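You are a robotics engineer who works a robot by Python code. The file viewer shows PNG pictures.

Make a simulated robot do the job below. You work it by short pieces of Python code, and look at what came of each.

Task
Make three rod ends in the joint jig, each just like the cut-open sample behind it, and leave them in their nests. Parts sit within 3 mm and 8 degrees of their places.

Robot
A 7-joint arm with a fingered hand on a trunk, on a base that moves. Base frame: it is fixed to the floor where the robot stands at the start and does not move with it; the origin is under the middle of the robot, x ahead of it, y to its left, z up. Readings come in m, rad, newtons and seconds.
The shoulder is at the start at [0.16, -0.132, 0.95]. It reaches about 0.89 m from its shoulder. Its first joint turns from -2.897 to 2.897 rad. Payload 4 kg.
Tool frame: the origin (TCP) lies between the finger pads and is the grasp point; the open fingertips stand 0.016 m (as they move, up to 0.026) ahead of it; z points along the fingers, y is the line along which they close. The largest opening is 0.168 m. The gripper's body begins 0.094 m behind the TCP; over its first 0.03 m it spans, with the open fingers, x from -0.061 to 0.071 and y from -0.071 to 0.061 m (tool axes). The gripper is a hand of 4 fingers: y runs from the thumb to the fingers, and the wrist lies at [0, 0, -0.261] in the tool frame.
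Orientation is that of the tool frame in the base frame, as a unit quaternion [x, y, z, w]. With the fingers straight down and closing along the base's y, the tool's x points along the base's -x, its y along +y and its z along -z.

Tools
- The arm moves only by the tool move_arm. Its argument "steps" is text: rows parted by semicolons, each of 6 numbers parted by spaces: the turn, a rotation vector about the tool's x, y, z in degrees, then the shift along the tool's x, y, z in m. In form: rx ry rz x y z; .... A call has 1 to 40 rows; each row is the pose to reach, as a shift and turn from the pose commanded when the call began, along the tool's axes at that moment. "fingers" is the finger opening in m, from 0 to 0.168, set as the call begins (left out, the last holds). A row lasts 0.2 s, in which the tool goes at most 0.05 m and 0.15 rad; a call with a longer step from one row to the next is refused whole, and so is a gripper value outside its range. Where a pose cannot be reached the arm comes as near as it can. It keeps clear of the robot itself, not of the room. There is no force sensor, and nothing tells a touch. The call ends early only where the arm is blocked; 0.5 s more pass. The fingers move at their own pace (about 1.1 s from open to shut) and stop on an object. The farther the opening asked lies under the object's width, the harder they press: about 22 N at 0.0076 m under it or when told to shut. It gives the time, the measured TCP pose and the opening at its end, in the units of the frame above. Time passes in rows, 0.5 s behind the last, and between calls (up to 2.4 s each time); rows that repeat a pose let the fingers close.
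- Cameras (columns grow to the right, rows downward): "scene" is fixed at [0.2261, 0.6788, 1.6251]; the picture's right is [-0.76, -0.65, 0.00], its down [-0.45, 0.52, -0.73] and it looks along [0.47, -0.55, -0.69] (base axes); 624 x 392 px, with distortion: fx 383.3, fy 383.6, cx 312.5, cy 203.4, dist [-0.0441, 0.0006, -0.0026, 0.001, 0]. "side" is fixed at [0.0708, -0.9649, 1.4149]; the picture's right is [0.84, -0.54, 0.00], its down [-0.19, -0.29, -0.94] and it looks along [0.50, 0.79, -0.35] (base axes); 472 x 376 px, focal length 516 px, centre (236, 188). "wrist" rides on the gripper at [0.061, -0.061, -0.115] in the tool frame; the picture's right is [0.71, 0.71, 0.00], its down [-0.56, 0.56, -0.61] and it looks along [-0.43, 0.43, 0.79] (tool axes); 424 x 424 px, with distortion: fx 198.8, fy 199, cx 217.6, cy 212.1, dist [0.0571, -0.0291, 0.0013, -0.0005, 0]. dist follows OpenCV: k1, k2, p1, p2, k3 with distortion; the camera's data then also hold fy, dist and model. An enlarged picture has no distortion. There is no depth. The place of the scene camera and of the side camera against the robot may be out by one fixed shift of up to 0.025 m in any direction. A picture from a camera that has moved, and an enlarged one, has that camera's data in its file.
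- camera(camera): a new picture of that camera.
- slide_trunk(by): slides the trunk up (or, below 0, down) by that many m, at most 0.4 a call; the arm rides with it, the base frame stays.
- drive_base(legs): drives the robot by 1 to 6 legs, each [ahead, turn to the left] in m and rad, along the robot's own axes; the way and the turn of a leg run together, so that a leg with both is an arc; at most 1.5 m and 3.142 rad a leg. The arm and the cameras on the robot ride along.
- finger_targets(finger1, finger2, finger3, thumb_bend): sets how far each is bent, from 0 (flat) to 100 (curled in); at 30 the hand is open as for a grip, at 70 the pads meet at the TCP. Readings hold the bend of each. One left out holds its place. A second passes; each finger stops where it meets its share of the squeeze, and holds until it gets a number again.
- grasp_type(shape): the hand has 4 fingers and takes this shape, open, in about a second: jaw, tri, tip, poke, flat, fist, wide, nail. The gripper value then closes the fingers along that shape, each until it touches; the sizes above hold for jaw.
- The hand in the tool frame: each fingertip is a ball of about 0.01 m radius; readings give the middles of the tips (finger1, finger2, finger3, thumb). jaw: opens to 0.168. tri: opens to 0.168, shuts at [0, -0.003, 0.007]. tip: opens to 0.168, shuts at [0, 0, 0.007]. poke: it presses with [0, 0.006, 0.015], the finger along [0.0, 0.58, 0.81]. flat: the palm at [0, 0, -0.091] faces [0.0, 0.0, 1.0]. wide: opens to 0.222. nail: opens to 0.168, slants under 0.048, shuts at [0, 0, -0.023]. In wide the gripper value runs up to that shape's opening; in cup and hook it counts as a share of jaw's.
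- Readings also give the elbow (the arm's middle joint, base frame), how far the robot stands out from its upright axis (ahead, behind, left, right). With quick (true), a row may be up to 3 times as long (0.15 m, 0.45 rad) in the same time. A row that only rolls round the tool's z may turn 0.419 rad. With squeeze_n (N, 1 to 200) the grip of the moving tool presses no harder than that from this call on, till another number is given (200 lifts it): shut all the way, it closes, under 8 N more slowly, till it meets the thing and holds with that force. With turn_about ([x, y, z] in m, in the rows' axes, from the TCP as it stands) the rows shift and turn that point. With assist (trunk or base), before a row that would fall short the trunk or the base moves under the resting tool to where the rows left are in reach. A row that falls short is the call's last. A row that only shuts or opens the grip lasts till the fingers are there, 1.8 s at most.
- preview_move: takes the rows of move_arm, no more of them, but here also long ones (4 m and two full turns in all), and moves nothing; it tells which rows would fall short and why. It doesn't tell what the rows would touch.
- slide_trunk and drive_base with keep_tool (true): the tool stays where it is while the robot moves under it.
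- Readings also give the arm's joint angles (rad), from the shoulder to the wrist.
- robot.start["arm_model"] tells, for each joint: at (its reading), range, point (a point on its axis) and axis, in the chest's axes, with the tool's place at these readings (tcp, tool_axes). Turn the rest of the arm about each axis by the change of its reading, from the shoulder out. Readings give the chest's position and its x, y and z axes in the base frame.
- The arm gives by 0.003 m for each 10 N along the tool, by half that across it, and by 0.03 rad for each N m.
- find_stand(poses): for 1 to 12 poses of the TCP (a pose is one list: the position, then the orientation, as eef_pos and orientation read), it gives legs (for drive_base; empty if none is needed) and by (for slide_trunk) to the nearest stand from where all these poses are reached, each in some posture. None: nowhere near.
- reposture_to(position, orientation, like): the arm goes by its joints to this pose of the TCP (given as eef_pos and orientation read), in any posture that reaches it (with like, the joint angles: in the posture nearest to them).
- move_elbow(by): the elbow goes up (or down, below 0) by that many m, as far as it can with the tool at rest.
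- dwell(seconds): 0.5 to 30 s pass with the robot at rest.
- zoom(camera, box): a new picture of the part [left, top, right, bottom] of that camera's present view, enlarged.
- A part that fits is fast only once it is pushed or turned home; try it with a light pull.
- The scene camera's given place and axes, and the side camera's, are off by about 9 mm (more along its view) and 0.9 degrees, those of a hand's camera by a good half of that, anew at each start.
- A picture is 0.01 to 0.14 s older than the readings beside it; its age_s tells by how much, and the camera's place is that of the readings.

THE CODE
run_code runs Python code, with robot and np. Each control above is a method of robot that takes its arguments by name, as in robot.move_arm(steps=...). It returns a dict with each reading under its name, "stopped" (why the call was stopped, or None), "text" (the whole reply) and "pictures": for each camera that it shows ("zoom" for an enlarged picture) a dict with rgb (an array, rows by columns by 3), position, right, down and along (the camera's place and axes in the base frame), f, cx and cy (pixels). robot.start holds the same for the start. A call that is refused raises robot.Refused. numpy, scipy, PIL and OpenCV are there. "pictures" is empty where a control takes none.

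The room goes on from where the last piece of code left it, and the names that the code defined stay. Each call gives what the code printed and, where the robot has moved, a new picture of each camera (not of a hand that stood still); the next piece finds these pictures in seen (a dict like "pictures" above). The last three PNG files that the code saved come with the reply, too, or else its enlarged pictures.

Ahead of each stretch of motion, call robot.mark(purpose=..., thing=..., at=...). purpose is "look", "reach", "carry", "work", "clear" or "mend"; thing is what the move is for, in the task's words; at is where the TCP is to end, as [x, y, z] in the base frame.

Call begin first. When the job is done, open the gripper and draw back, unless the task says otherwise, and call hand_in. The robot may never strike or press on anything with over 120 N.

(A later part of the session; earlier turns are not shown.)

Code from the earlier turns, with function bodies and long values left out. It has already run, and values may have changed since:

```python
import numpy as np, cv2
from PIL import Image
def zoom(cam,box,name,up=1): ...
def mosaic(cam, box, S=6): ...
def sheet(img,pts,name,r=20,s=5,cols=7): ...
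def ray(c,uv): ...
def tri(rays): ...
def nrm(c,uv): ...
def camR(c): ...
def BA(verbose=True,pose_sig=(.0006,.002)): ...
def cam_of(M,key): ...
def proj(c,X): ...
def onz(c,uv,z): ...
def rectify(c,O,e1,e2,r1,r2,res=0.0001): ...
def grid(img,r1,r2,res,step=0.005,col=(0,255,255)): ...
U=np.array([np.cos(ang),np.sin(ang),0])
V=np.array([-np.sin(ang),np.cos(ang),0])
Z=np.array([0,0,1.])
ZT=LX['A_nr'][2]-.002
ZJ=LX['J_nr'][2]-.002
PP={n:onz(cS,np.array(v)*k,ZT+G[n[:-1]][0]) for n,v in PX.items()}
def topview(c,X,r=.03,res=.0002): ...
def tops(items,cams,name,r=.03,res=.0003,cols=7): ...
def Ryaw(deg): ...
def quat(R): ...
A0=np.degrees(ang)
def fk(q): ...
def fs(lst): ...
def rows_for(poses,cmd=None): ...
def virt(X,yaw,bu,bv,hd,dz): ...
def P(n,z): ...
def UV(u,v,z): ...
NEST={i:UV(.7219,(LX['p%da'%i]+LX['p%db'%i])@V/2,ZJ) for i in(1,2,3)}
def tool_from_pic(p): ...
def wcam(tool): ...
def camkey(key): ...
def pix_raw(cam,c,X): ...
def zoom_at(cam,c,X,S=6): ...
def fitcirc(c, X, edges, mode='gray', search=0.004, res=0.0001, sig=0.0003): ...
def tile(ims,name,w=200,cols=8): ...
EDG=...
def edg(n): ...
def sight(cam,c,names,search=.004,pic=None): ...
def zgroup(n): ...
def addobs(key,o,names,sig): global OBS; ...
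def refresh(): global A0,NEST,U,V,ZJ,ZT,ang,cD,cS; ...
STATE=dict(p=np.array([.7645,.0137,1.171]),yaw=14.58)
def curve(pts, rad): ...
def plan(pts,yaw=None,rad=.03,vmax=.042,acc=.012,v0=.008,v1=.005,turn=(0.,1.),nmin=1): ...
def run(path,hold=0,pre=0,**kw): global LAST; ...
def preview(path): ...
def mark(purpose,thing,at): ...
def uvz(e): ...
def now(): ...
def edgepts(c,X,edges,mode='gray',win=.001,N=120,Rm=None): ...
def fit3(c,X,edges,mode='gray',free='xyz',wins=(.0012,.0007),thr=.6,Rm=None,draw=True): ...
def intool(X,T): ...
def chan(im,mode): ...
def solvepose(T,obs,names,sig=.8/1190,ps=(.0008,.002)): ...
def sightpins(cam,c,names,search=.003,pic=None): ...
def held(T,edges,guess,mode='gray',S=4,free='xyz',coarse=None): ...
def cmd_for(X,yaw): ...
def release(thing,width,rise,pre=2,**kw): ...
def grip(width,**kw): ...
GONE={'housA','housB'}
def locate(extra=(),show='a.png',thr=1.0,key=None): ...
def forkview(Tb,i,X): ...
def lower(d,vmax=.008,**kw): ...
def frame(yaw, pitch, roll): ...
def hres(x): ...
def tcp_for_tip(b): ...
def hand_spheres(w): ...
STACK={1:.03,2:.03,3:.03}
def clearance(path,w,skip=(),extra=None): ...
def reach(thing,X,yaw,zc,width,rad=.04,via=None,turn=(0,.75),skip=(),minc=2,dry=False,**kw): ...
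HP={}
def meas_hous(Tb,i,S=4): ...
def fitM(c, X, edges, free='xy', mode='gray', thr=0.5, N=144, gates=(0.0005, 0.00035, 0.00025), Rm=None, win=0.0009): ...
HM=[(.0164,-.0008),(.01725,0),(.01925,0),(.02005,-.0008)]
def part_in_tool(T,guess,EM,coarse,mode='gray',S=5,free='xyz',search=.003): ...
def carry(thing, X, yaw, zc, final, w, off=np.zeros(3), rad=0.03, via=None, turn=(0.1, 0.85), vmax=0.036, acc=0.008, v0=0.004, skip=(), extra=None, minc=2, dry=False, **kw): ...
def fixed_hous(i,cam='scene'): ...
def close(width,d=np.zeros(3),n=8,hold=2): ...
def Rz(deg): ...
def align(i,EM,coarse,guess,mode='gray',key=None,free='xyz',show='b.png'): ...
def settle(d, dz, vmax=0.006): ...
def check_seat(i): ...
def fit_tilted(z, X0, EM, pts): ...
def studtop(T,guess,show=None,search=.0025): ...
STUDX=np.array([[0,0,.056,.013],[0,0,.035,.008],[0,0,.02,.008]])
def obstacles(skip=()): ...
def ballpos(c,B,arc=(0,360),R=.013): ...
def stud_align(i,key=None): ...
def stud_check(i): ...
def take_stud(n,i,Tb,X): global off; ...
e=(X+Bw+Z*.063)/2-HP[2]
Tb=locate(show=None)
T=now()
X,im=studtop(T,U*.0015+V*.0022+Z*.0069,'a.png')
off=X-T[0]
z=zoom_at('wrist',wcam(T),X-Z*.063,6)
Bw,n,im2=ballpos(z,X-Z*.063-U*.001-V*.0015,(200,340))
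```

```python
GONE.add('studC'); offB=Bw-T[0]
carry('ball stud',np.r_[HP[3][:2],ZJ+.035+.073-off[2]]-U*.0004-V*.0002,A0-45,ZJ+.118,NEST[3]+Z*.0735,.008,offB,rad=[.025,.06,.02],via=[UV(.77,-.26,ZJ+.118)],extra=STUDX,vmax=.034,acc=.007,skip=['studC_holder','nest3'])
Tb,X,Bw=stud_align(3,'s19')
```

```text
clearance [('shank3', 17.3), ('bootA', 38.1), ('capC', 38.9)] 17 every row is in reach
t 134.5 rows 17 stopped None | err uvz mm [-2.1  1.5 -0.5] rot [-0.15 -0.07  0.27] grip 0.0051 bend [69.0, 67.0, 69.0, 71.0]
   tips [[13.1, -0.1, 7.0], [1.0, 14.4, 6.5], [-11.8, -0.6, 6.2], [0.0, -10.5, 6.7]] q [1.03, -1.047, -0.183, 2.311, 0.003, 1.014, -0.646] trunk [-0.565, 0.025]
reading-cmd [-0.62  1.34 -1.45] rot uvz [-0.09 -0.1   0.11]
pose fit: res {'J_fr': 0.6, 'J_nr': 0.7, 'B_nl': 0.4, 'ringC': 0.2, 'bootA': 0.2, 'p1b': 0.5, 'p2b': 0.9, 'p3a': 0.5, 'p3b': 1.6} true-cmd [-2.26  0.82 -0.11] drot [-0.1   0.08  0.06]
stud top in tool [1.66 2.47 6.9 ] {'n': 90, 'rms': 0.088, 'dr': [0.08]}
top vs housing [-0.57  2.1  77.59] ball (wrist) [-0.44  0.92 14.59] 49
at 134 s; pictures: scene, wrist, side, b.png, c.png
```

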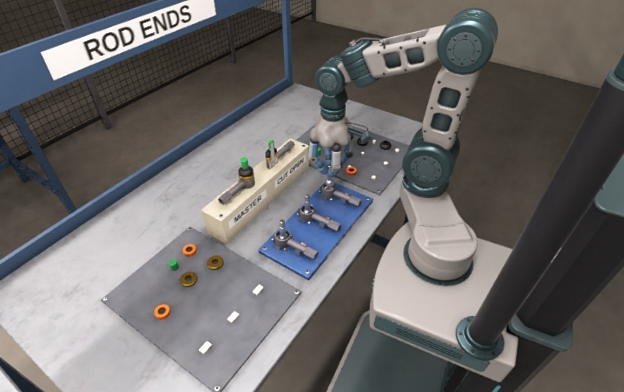

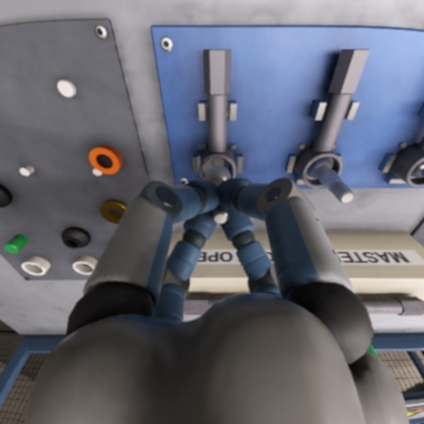

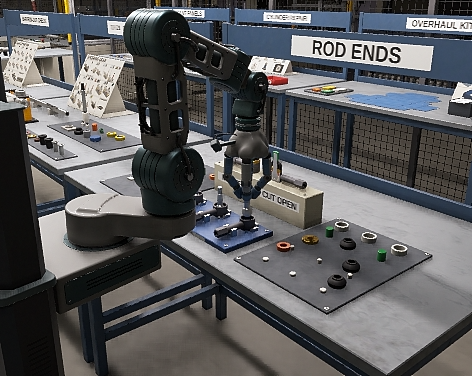

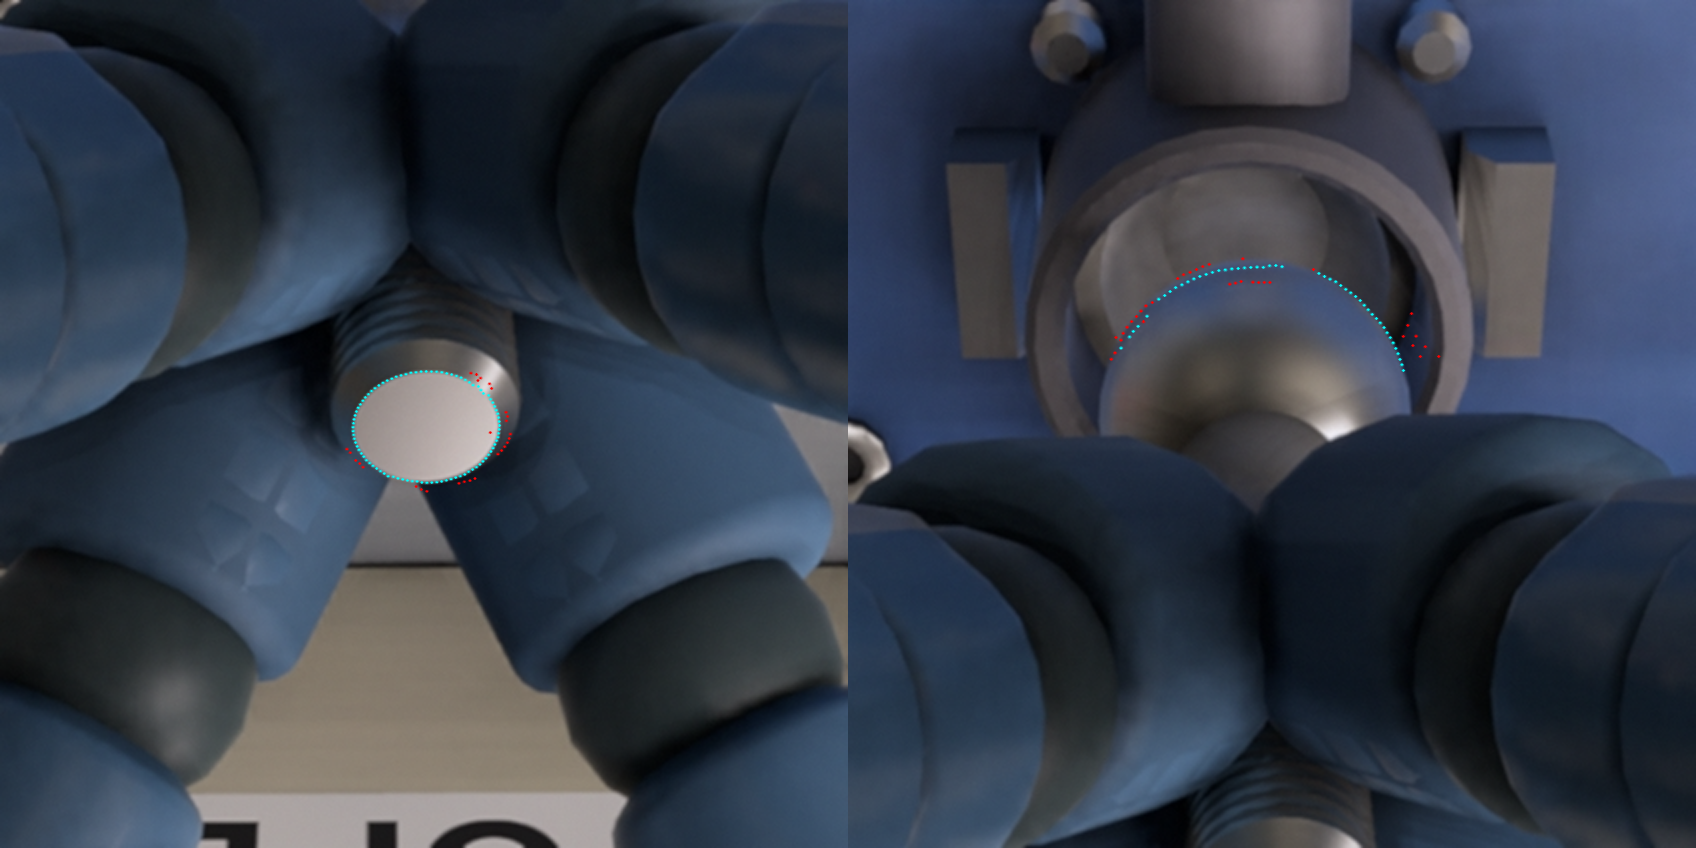

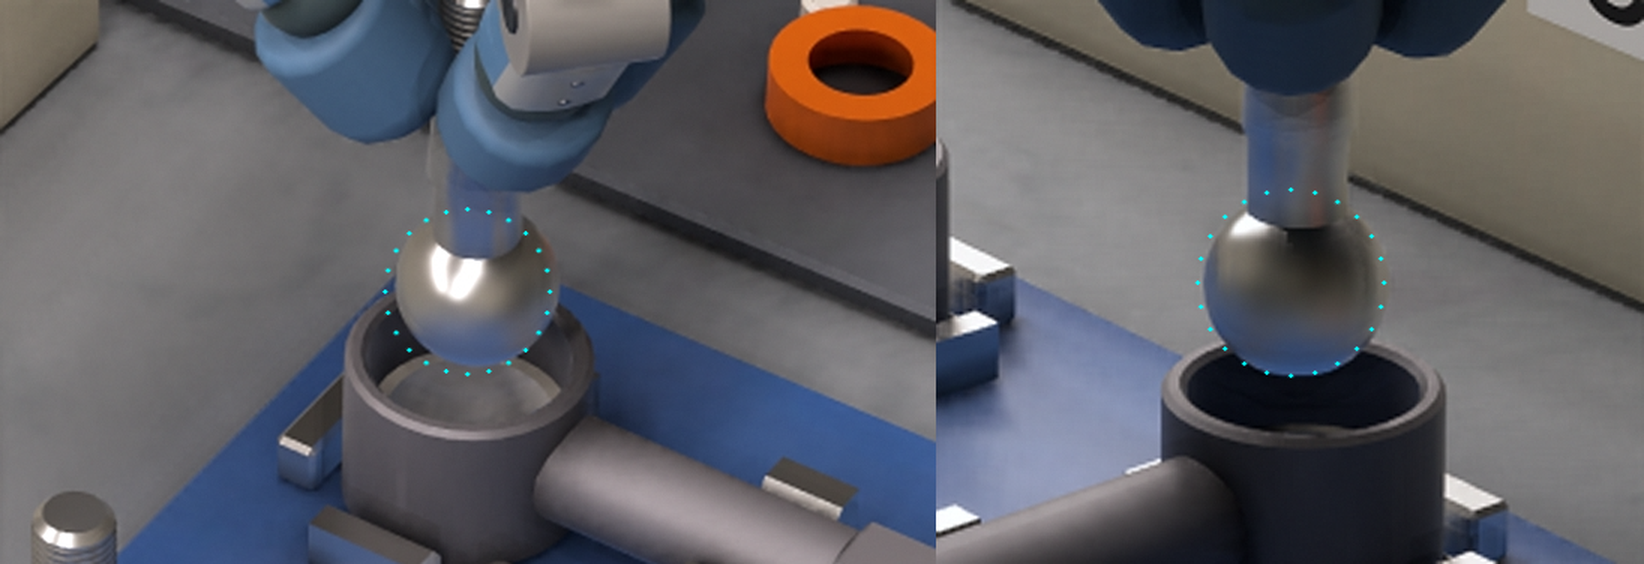

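```python
settle(U*.0007-V*.001,-.0281,vmax=.007)
Tb,X,Bw=stud_align(3)
assert np.linalg.norm((X-HP[3])[:2])<.0025 and abs((X-HP[3])[2]-.05)<.0015
release('ball stud',.036,.042); STACK[3]=.080
Tb=locate(show=None); X,im=studtop(Tb,HP[3]+Z*.05-Tb[0],'a.png'); print('top vs housing',uvz(X-HP[3]))
reach('orange ring',P('ringC',ZT+.0178),A0,ZT+.122,.043,rad=.05,skip=['ringC'],turn=(.05,.7),dry=True)
```

```text
t 136.2 rows 6 stopped None | err uvz mm [0.1 1.  0.6] rot [-0.04 -0.11  0.01] grip 0.0055 bend [69.0, 68.0, 69.0, 69.0]
   tips [[13.4, -0.1, 5.7], [0.0, 15.0, 6.2], [-11.8, -0.6, 6.2], [0.0, -10.5, 6.7]] q [1.026, -1.037, -0.122, 2.36, 0.002, 0.904, -0.651] trunk [-0.565, 0.025]
reading-cmd [0.02 0.7  0.58] rot uvz [-0.08 -0.11  0.12]
pose fit: res {'J_nr': 0.1, 'B_nl': 0.1, 'ringC': 0.2, 'bootA': 0.3, 'p2b': 0.5, 'p3a': 0.4} true-cmd [-0.78  0.71  0.57] drot [-0.03  0.01  0.02]
stud top in tool [1.88 2.24 6.9 ] {'n': 89, 'rms': 0.101, 'dr': [0.08]}
top vs housing [ 1.83  0.75 50.17] ball (wrist) [  3.1    1.08 -12.83] 36
t 138.4 rows 5 stopped None | err uvz mm [-1.   1.5  0.4] rot [ 0.07 -0.15  0.01] grip 0.036 bend [61.0, 62.0, 61.0, 62.0]
   tips [[27.9, 0.1, 7.9], [-0.3, 27.3, 7.5], [-27.2, 0.4, 6.3], [0.0, -27.2, 7.1]] q [1.019, -1.031, -0.206, 2.279, 0.003, 1.065, -0.651] trunk [-0.565, 0.025]
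reading-cmd [ 0.11  1.31 -0.22] rot uvz [-0.08 -0.12  0.06]
pose fit: res {'J_nr': 0.6, 'B_nl': 0.5, 'ringC': 0.2, 'bootA': 0.5, 'p1b': 0.2, 'p2b': 0.8, 'p3a': 0.5, 'p3b': 1.5} true-cmd [-0.41  1.5  -0.38] drot [-0.06 -0.05  0.07]
stud top in tool [  0.4    0.87 -34.32] {'n': 85, 'rms': 0.056, 'dr': [0.04]}
top vs housing [ 0.73  0.18 50.  ]
clearance [('t1', 6.5), ('coverC', 9.7), ('w1', 19.4)] 11 every row is in reach
at 138 s; pictures: scene, wrist, side, b.png, c.png, a.png
```

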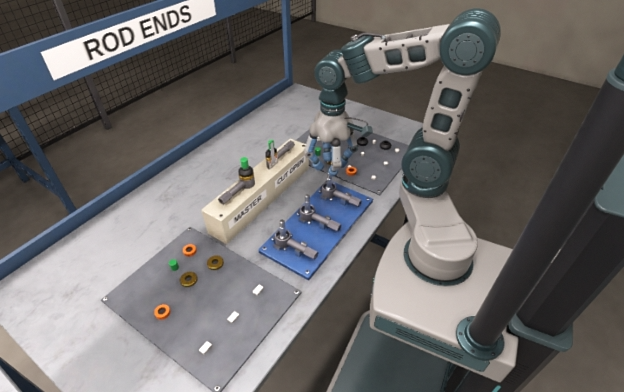

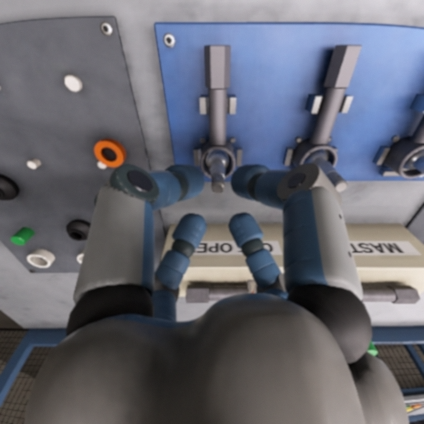

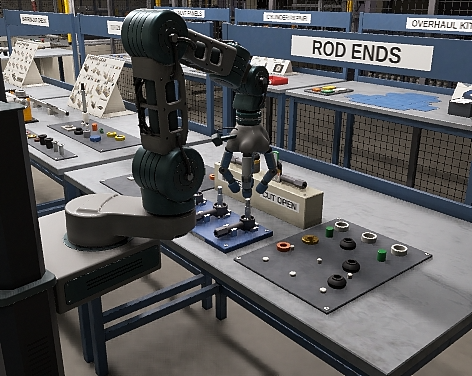

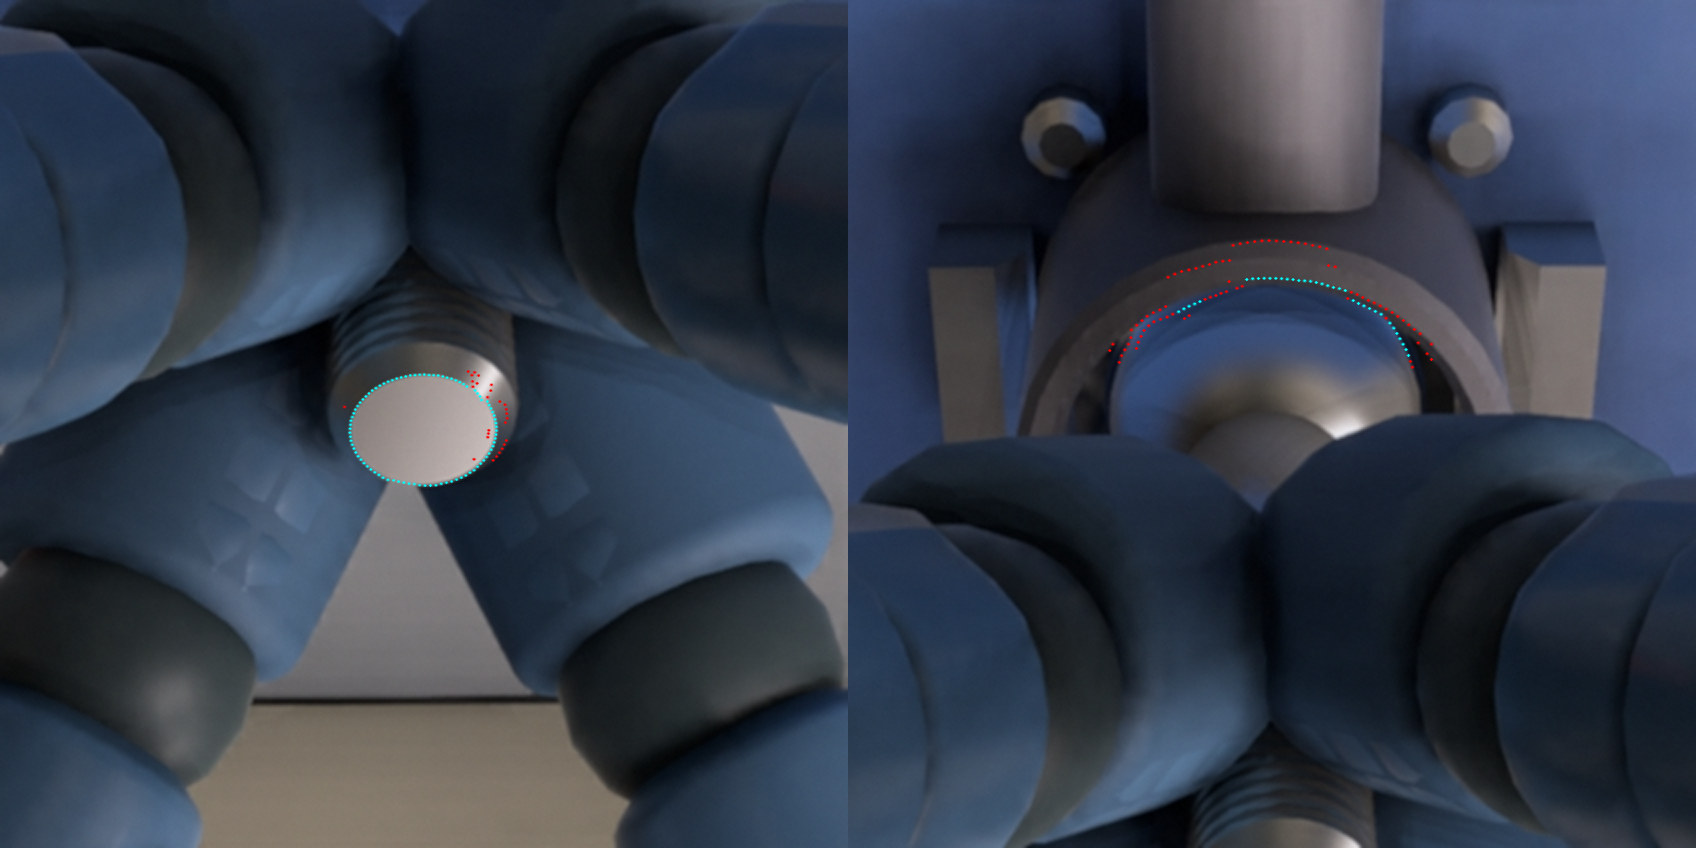

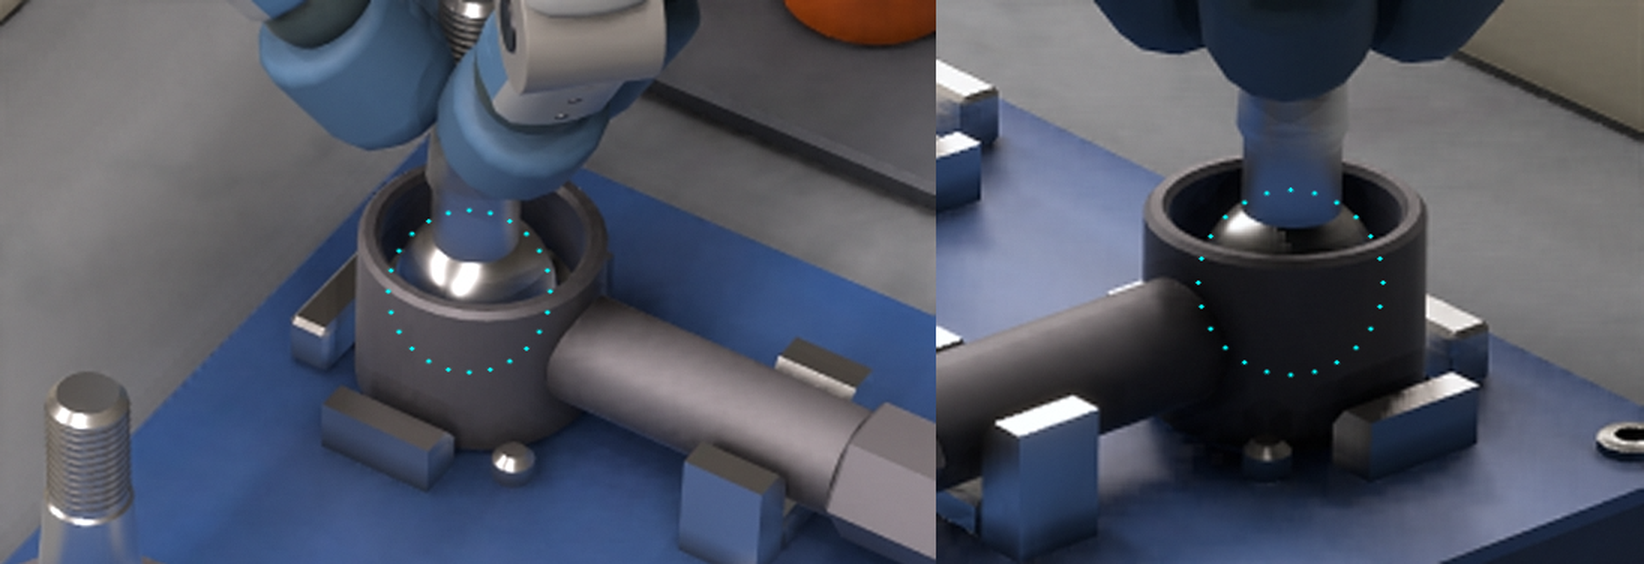

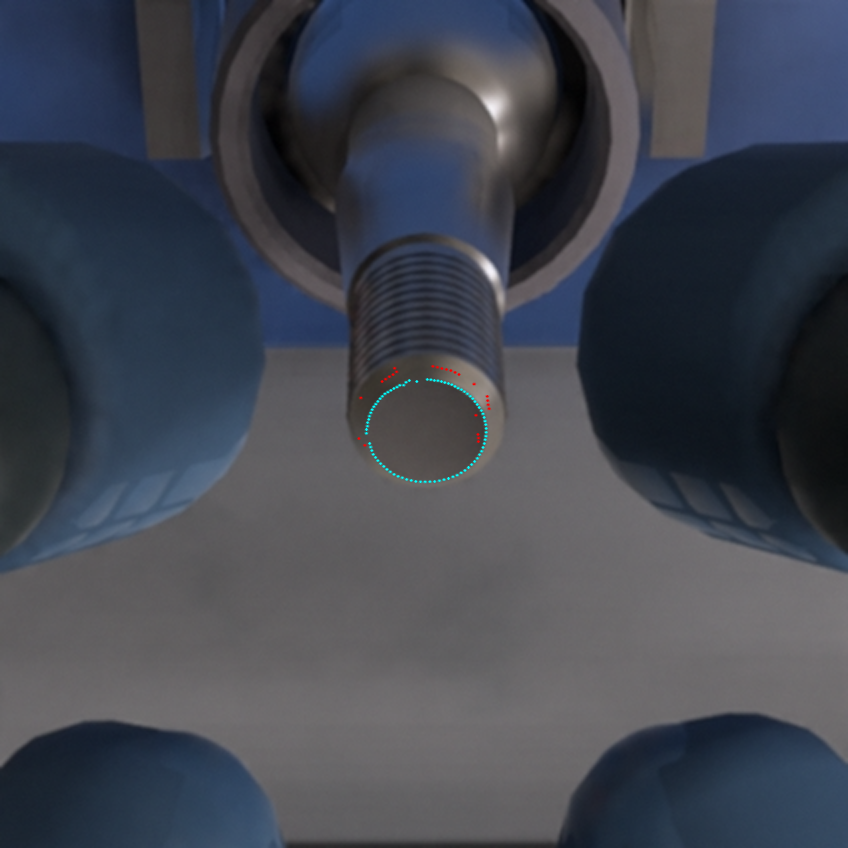

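```python
def update_hous(i,Tb,S=5,show=None):
    z=zoom_at('wrist',wcam(Tb),HP[i],S); Y,inf,im=fitM(z,HP[i],HM,'xy'); print('housing',i,'now vs known',uvz(Y-HP[i]),'vs nest',uvz(Y-NEST[i]),inf); HP[i]=Y
    if show: Image.fromarray(im).save(show)
update_hous(3,Tb,show='b.png')
BIAS=np.array([-.001,.0005,.0003]); GC=Ryaw(A0-45).T@(-U*.0002+V*.0001)
reach('orange ring',P('ringC',ZT+.0176),A0,ZT+.122,.043,rad=.05,skip=['ringC'],turn=(.05,.7))
RM=[(.016,0),(.009,0)]
T=now(); X,im=part_in_tool(T,-Z*.007,RM,EDG['ring'][0]); Image.fromarray(im).save('a.png')
```

```text
housing 3 now vs known [0.04 0.09 0.  ] vs nest [ 0.48 -0.33 30.  ] {'n': 649, 'rms': 0.121, 'dr': [-0.07, 0.03, -0.12, -0.07]}
clearance [('t1', 6.8), ('coverC', 9.6), ('w1', 19.0)] 11 every row is in reach
t 140.9 rows 11 stopped None | err uvz mm [-2.1 -1.   2.1] rot [-0.11 -0.01  0.17] grip 0.0428 bend [60.0, 60.0, 60.0, 60.0]
   tips [[30.8, 0.3, 6.9], [0.4, 31.9, 7.5], [-31.7, -0.4, 7.4], [-0.7, -30.5, 7.2]] q [1.337, -0.976, 0.209, 2.229, 0.002, 0.703, -1.806] trunk [-0.565, 0.025]
reading-cmd [ 1.15 -0.52  1.21] rot uvz [-0.06 -0.06  0.18]
in tool [-0.89  1.03 -7.93] {'n': 290, 'rms': 0.039, 'dr': [-0.01, 0.01]}
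at 141 s; pictures: scene, wrist, side, b.png, a.png
```

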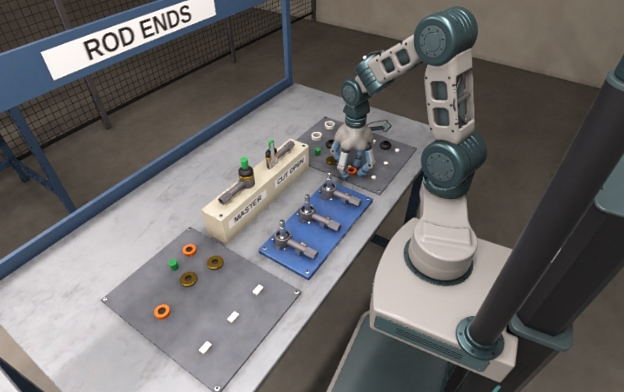

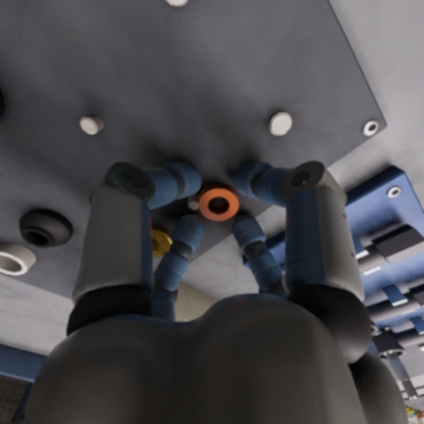

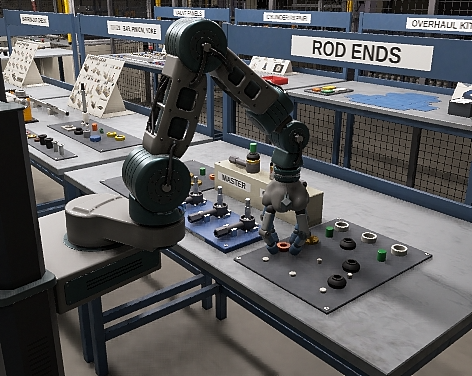

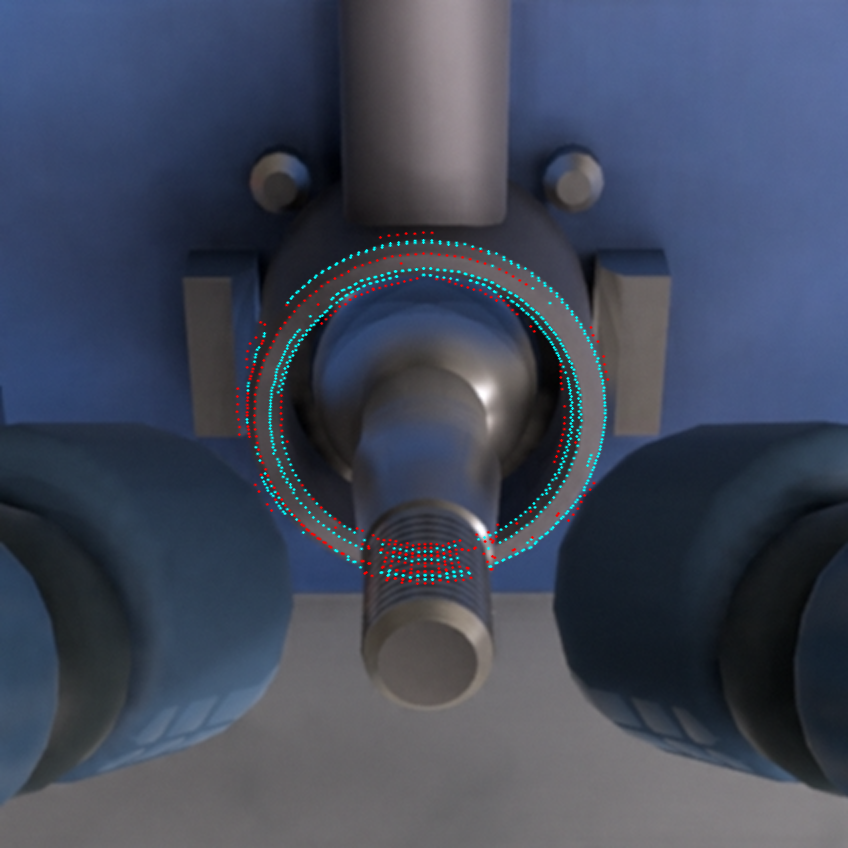

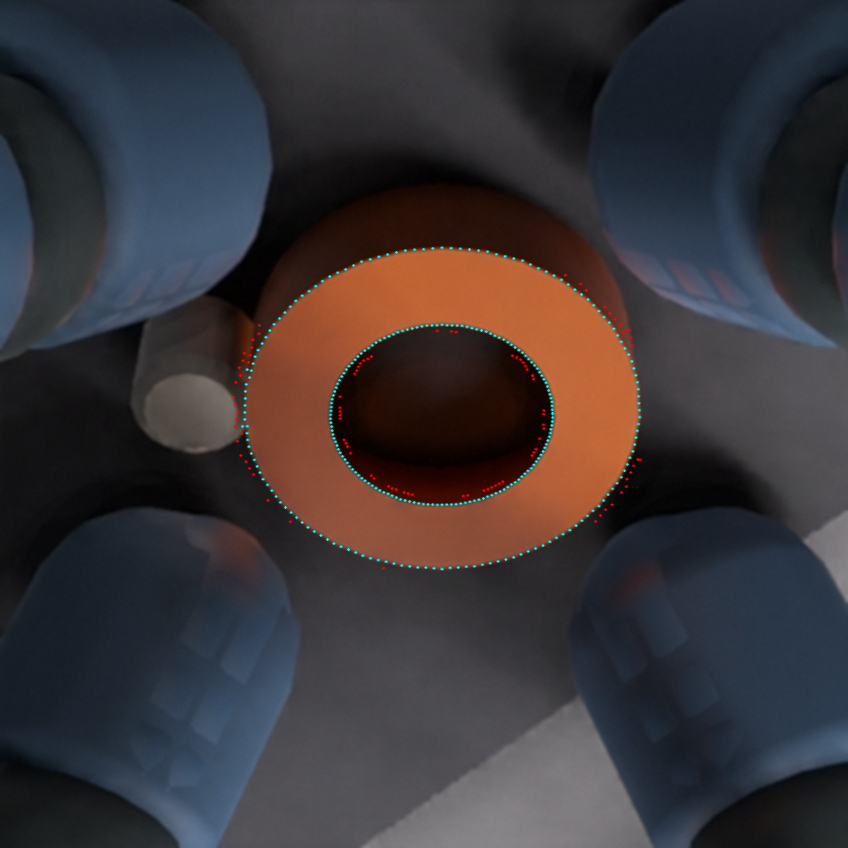

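```python
close(.022,-U*.001+V*.0012-Z*.0005,n=5,hold=3)
T=now(); X,im=part_in_tool(T,-Z*.0065,RM,EDG['ring'][0],free='xyzt'); Image.fromarray(im).save('a.png')
zd=zoom_at('side',camkey('side'),PP['ringC'],12); Image.fromarray(zd['rgb']).resize((944,752),Image.LANCZOS).save('c.png')
```

```text
t 142.2 rows 4 stopped None | err uvz mm [-1.1 -0.6  1.4] rot [ 0.01 -0.11  0.29] grip 0.0313 bend [64.0, 64.0, 64.0, 62.0]
   tips [[22.9, 0.1, 5.9], [-0.3, 23.0, 5.9], [-22.3, -0.2, 5.7], [0.1, -24.2, 5.7]] q [1.337, -0.979, 0.204, 2.236, 0.0, 0.698, -1.803] trunk [-0.565, 0.025]
reading-cmd [ 0.79 -0.52  1.79] rot uvz [-0.04 -0.3   0.32]
in tool [-0.29 -0.18 -7.21] {'n': 254, 'rms': 0.072, 'dr': [-0.01, 0.01], 'tilt uv deg': [-0.1, 1.2]}
at 142 s; pictures: scene, wrist, side, a.png, c.png
```

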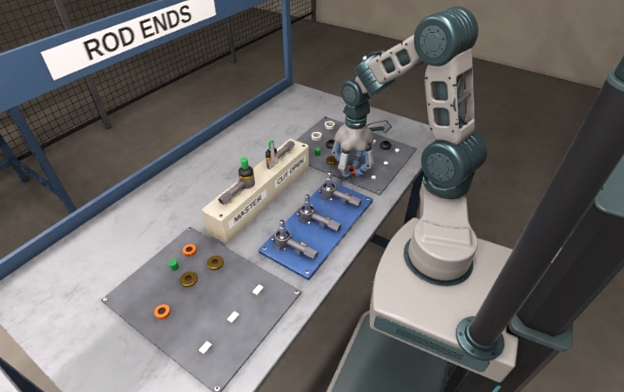

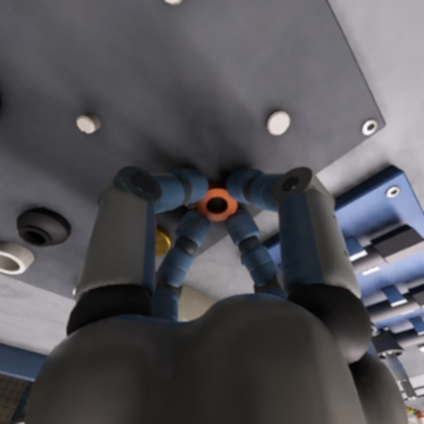

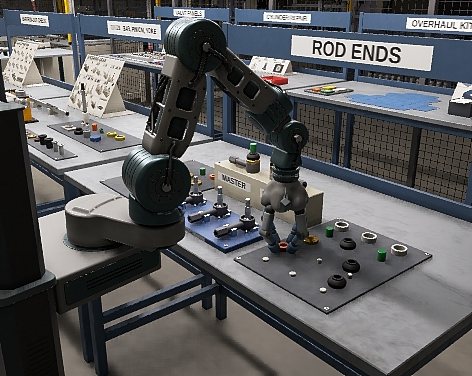

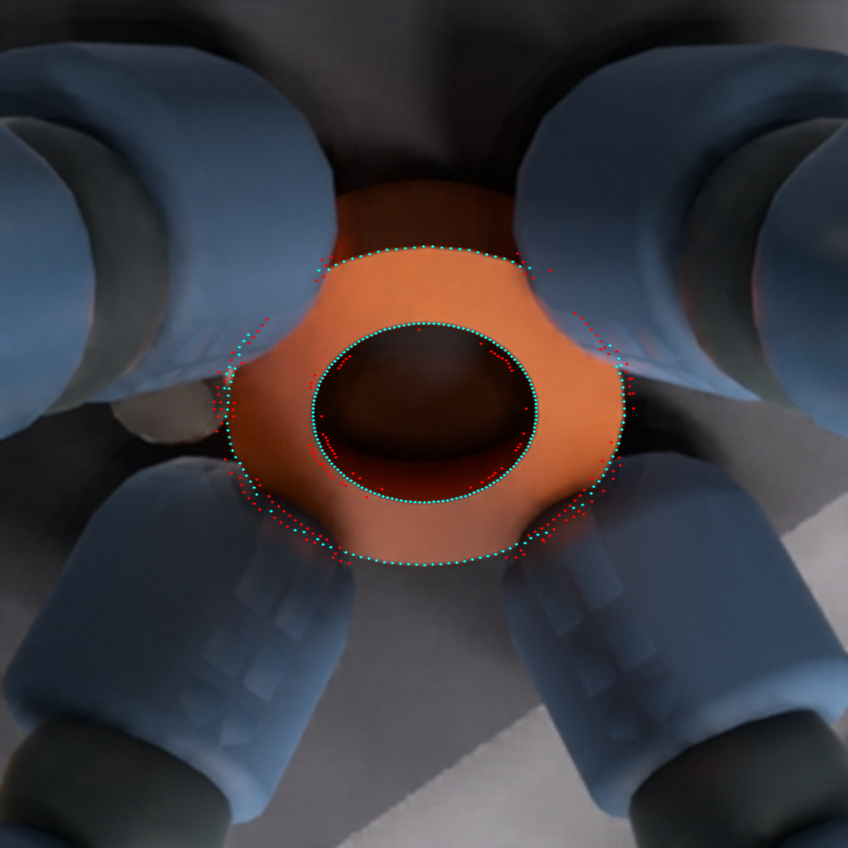

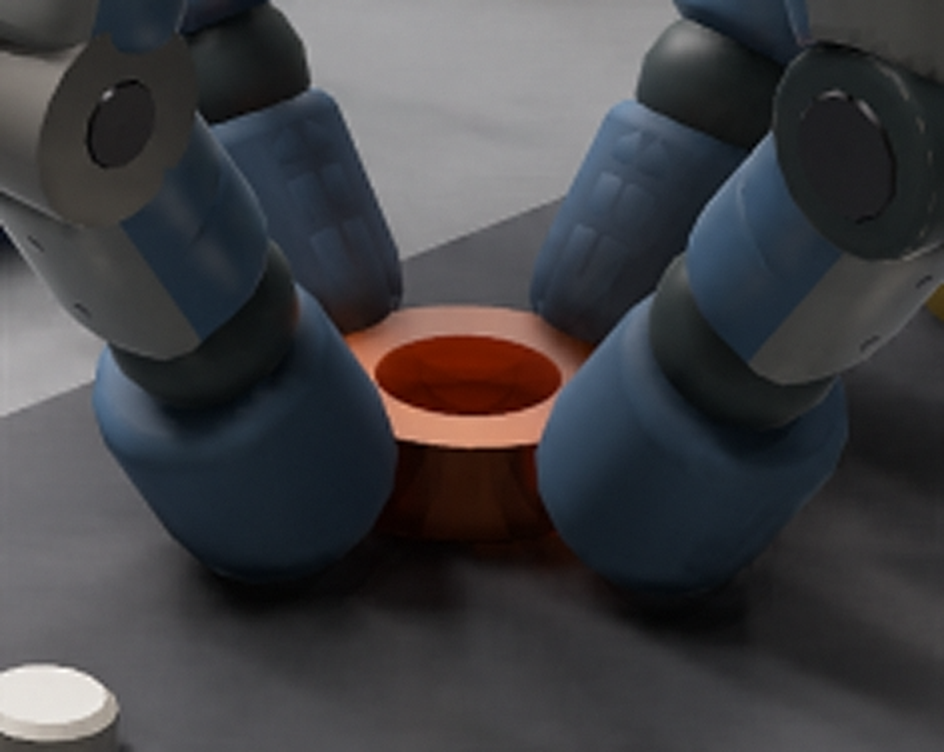

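```python
mark('carry','orange ring',NEST[3]+Z*.046)
run(plan([STATE['p']+Z*.014],vmax=.006,acc=.003,v0=.003,v1=.005))
T=now(); X,im=part_in_tool(T,-Z*.0075,RM,EDG['ring'][0],free='xyzt'); Image.fromarray(im).save('a.png')
zd=zoom_at('side',camkey('side'),PP['ringC']+Z*.01,12); Image.fromarray(zd['rgb']).resize((944,752),Image.LANCZOS).save('c.png')
```

```text
t 143.1 rows 3 stopped None | err uvz mm [-1.4 -1.5 -0.1] rot [ 0.01 -0.11  0.06] grip 0.0307 bend [63.0, 64.0, 63.0, 62.0]
   tips [[22.9, 0.1, 5.9], [-0.3, 23.0, 5.9], [-22.3, -0.2, 5.7], [0.1, -24.2, 5.7]] q [1.335, -0.977, 0.169, 2.227, 0.002, 0.742, -1.803] trunk [-0.565, 0.025]
reading-cmd [-0.27  0.47  0.  ] rot uvz [ 0.   -0.18  0.09]
in tool [-0.8  -0.78 -6.48] {'n': 241, 'rms': 0.068, 'dr': [-0.04, 0.03], 'tilt uv deg': [0.1, 1.6]}
at 143 s; pictures: scene, wrist, side, a.png, c.png
```

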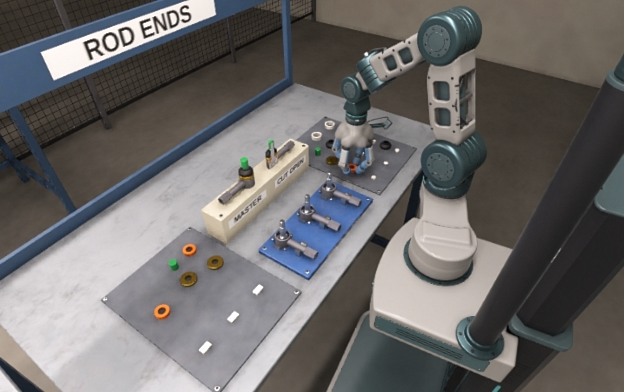

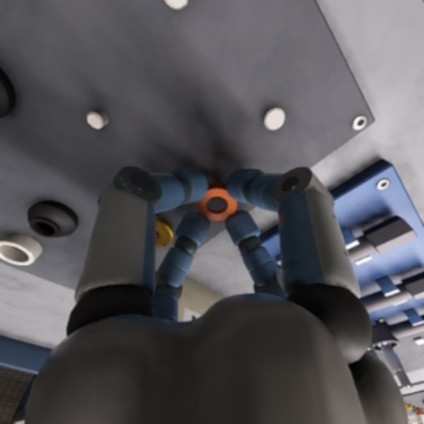

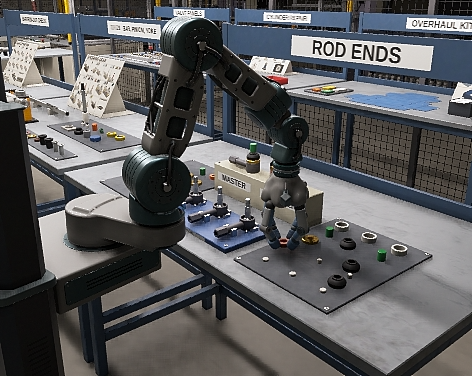

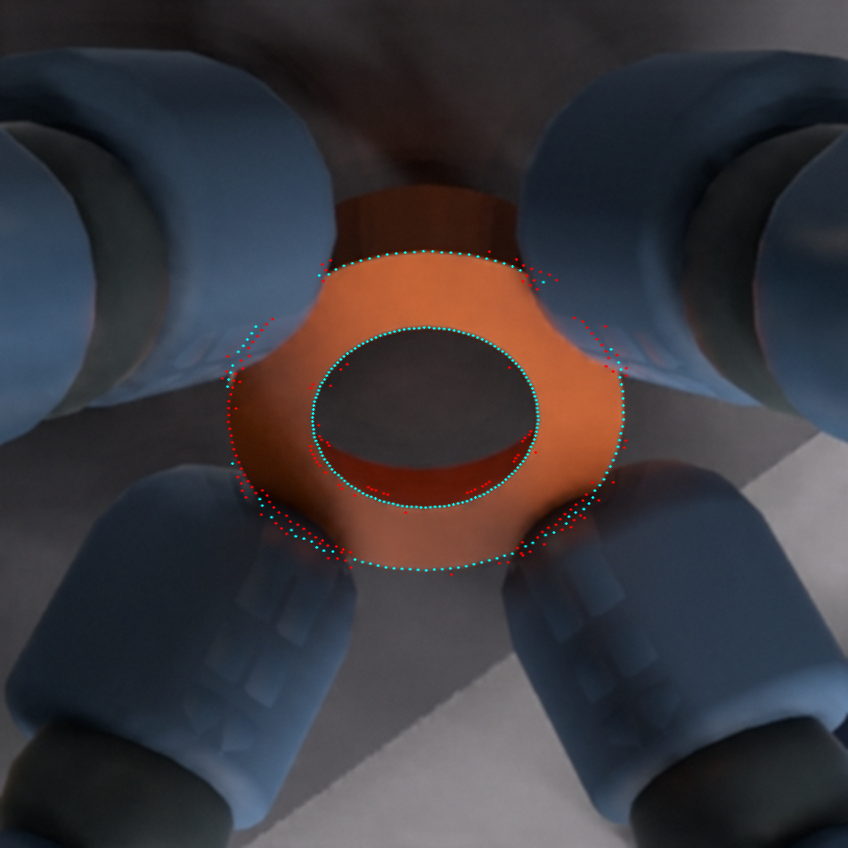

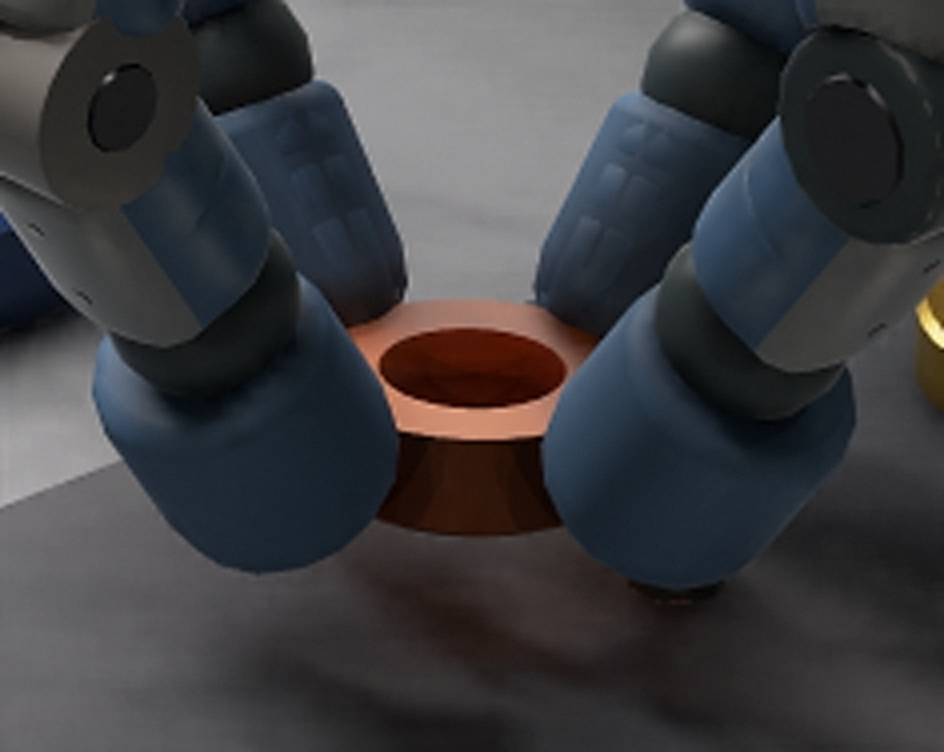

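```python
GONE.add('ringC')
off=Rz(A0-45-STATE['yaw'])@(X-T[0])
carry('orange ring',np.r_[HP[3][:2],ZJ+.080+.007+.011-off[2]],A0-45,ZJ+.116,NEST[3]+Z*.046,.030,off,rad=[.04,.012],vmax=.03,acc=.007)
Tb,X=align(3,RM,EDG['ring'][0],off,free='xyzt',key='s20')
```

```text
clearance [('t1', 8.7), ('nest3top', 11.2), ('coverC', 22.9)] 13 every row is in reach
t 146.2 rows 13 stopped None | err uvz mm [-2.5  0.2  0.3] rot [0.04 0.11 0.27] grip 0.0304 bend [63.0, 64.0, 63.0, 62.0]
   tips [[22.4, -0.8, 7.6], [-0.3, 23.0, 5.9], [-22.9, 0.0, 7.0], [0.1, -24.2, 5.7]] q [1.051, -1.073, -0.162, 2.276, 0.002, 1.031, -0.641] trunk [-0.565, 0.025]
reading-cmd [-0.33  0.83 -0.34] rot uvz [-0.04  0.11  0.26]
pose fit: res {'J_nr': 0.6, 'B_nl': 0.5, 'bootA': 0.2, 'p1b': 0.6, 'p2b': 0.9, 'p3a': 0.4, 'p3b': 1.6} true-cmd [-0.79  0.64  0.12] drot [-0.11  0.01  0.01]
in tool [-1.98 -0.1  -5.34] {'n': 214, 'rms': 0.112, 'dr': [-0.05, 0.05], 'tilt uv deg': [2.1, 2.4]}
housing now vs known [-0.06 -0.03  0.  ] {'n': 453, 'rms': 0.119, 'dr': [-0.09, 0.01, -0.11, -0.05]}
part vs known housing [-0.66  0.02 68.96]
at 146 s; pictures: scene, wrist, side, a.png, b.png
```

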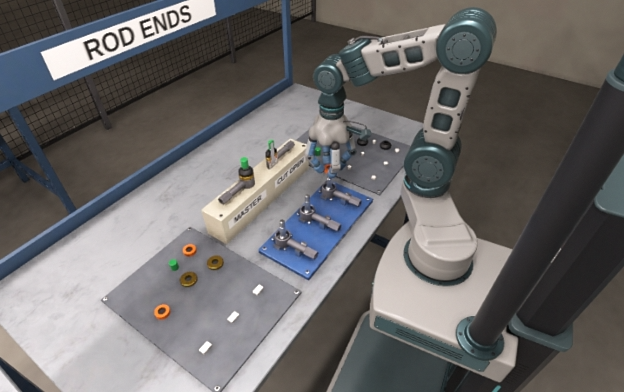

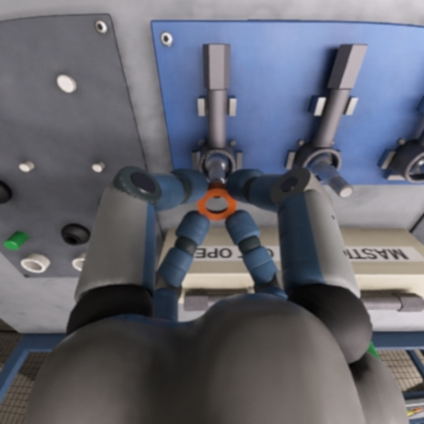

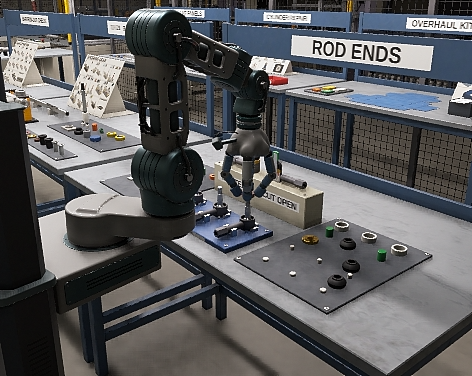

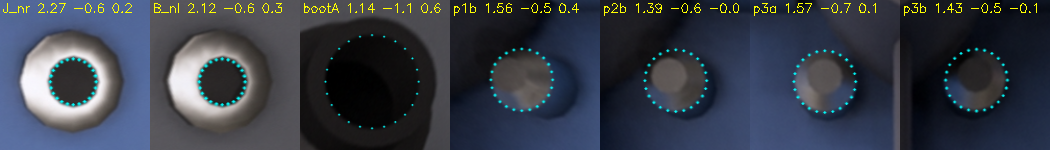

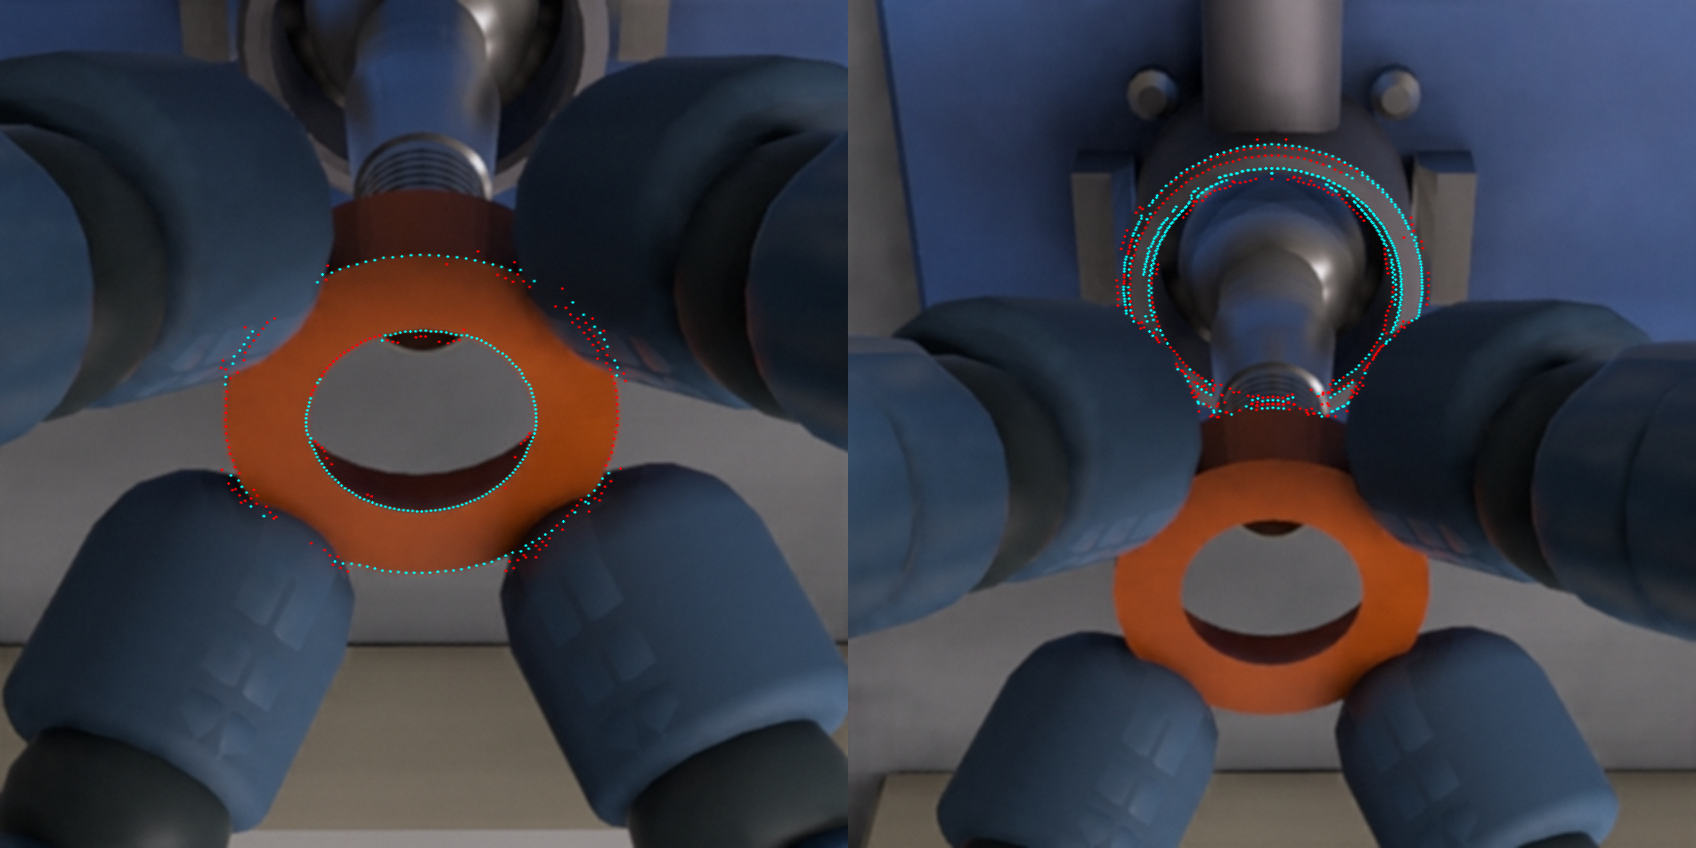

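```python
_chan2=chan
def chan(im,mode):
    if mode=='red': return np.sqrt(im[...,0].astype(np.float32)+4)
    if mode=='redlin': return im[...,0].astype(np.float32)/20
    if mode=='rb': return (im[...,0].astype(np.float32)-im[...,2])/20
    return _chan2(im,mode)
for md in('red','redlin','rb'):
    X,im=part_in_tool(Tb,off,RM,EDG['ring'][0],mode=md,free='xyzt',S=6); print(md,uvz(X-HP[3]))
Image.fromarray(im).save('a.png')
def overlay(cam,C,circles,S=12,c=None):
    z=zoom_at(cam,c or camkey(cam),C,S); im=cv2.resize(z['rgb'],None,fx=2,fy=2,interpolation=cv2.INTER_CUBIC)
    for r,dz in circles:
        for a in np.radians(np.arange(0,360,8)):
            p=proj(z,C+np.array([r*np.cos(a),r*np.sin(a),dz])); cv2.circle(im,(int((p[0]*2+.5)*16),int((p[1]*2+.5)*16)),16,(0,255,255),-1,cv2.LINE_AA,4)
    return im
Image.fromarray(overlay('side',X,[(.016,0),(.009,0),(.016,-.011)])).save('b.png'); Image.fromarray(overlay('scene',X,[(.016,0),(.009,0),(.016,-.011)])).save('c.png')
```

```text
in tool [-0.65 -0.15 -7.11] {'n': 252, 'rms': 0.082, 'dr': [-0.06, 0.04], 'tilt uv deg': [0.5, 1.2]}
red [ 0.68 -0.03 67.19]
in tool [-0.67 -0.16 -7.09] {'n': 246, 'rms': 0.092, 'dr': [-0.09, 0.05], 'tilt uv deg': [0.4, 1.1]}
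redlin [ 0.66 -0.03 67.21]
in tool [-1.99 -0.15 -5.3 ] {'n': 203, 'rms': 0.097, 'dr': [-0.1, 0.05], 'tilt uv deg': [2.0, 1.1]}
rb [-0.67 -0.03 69.01]
at 146 s; pictures: a.png, b.png, c.png
```

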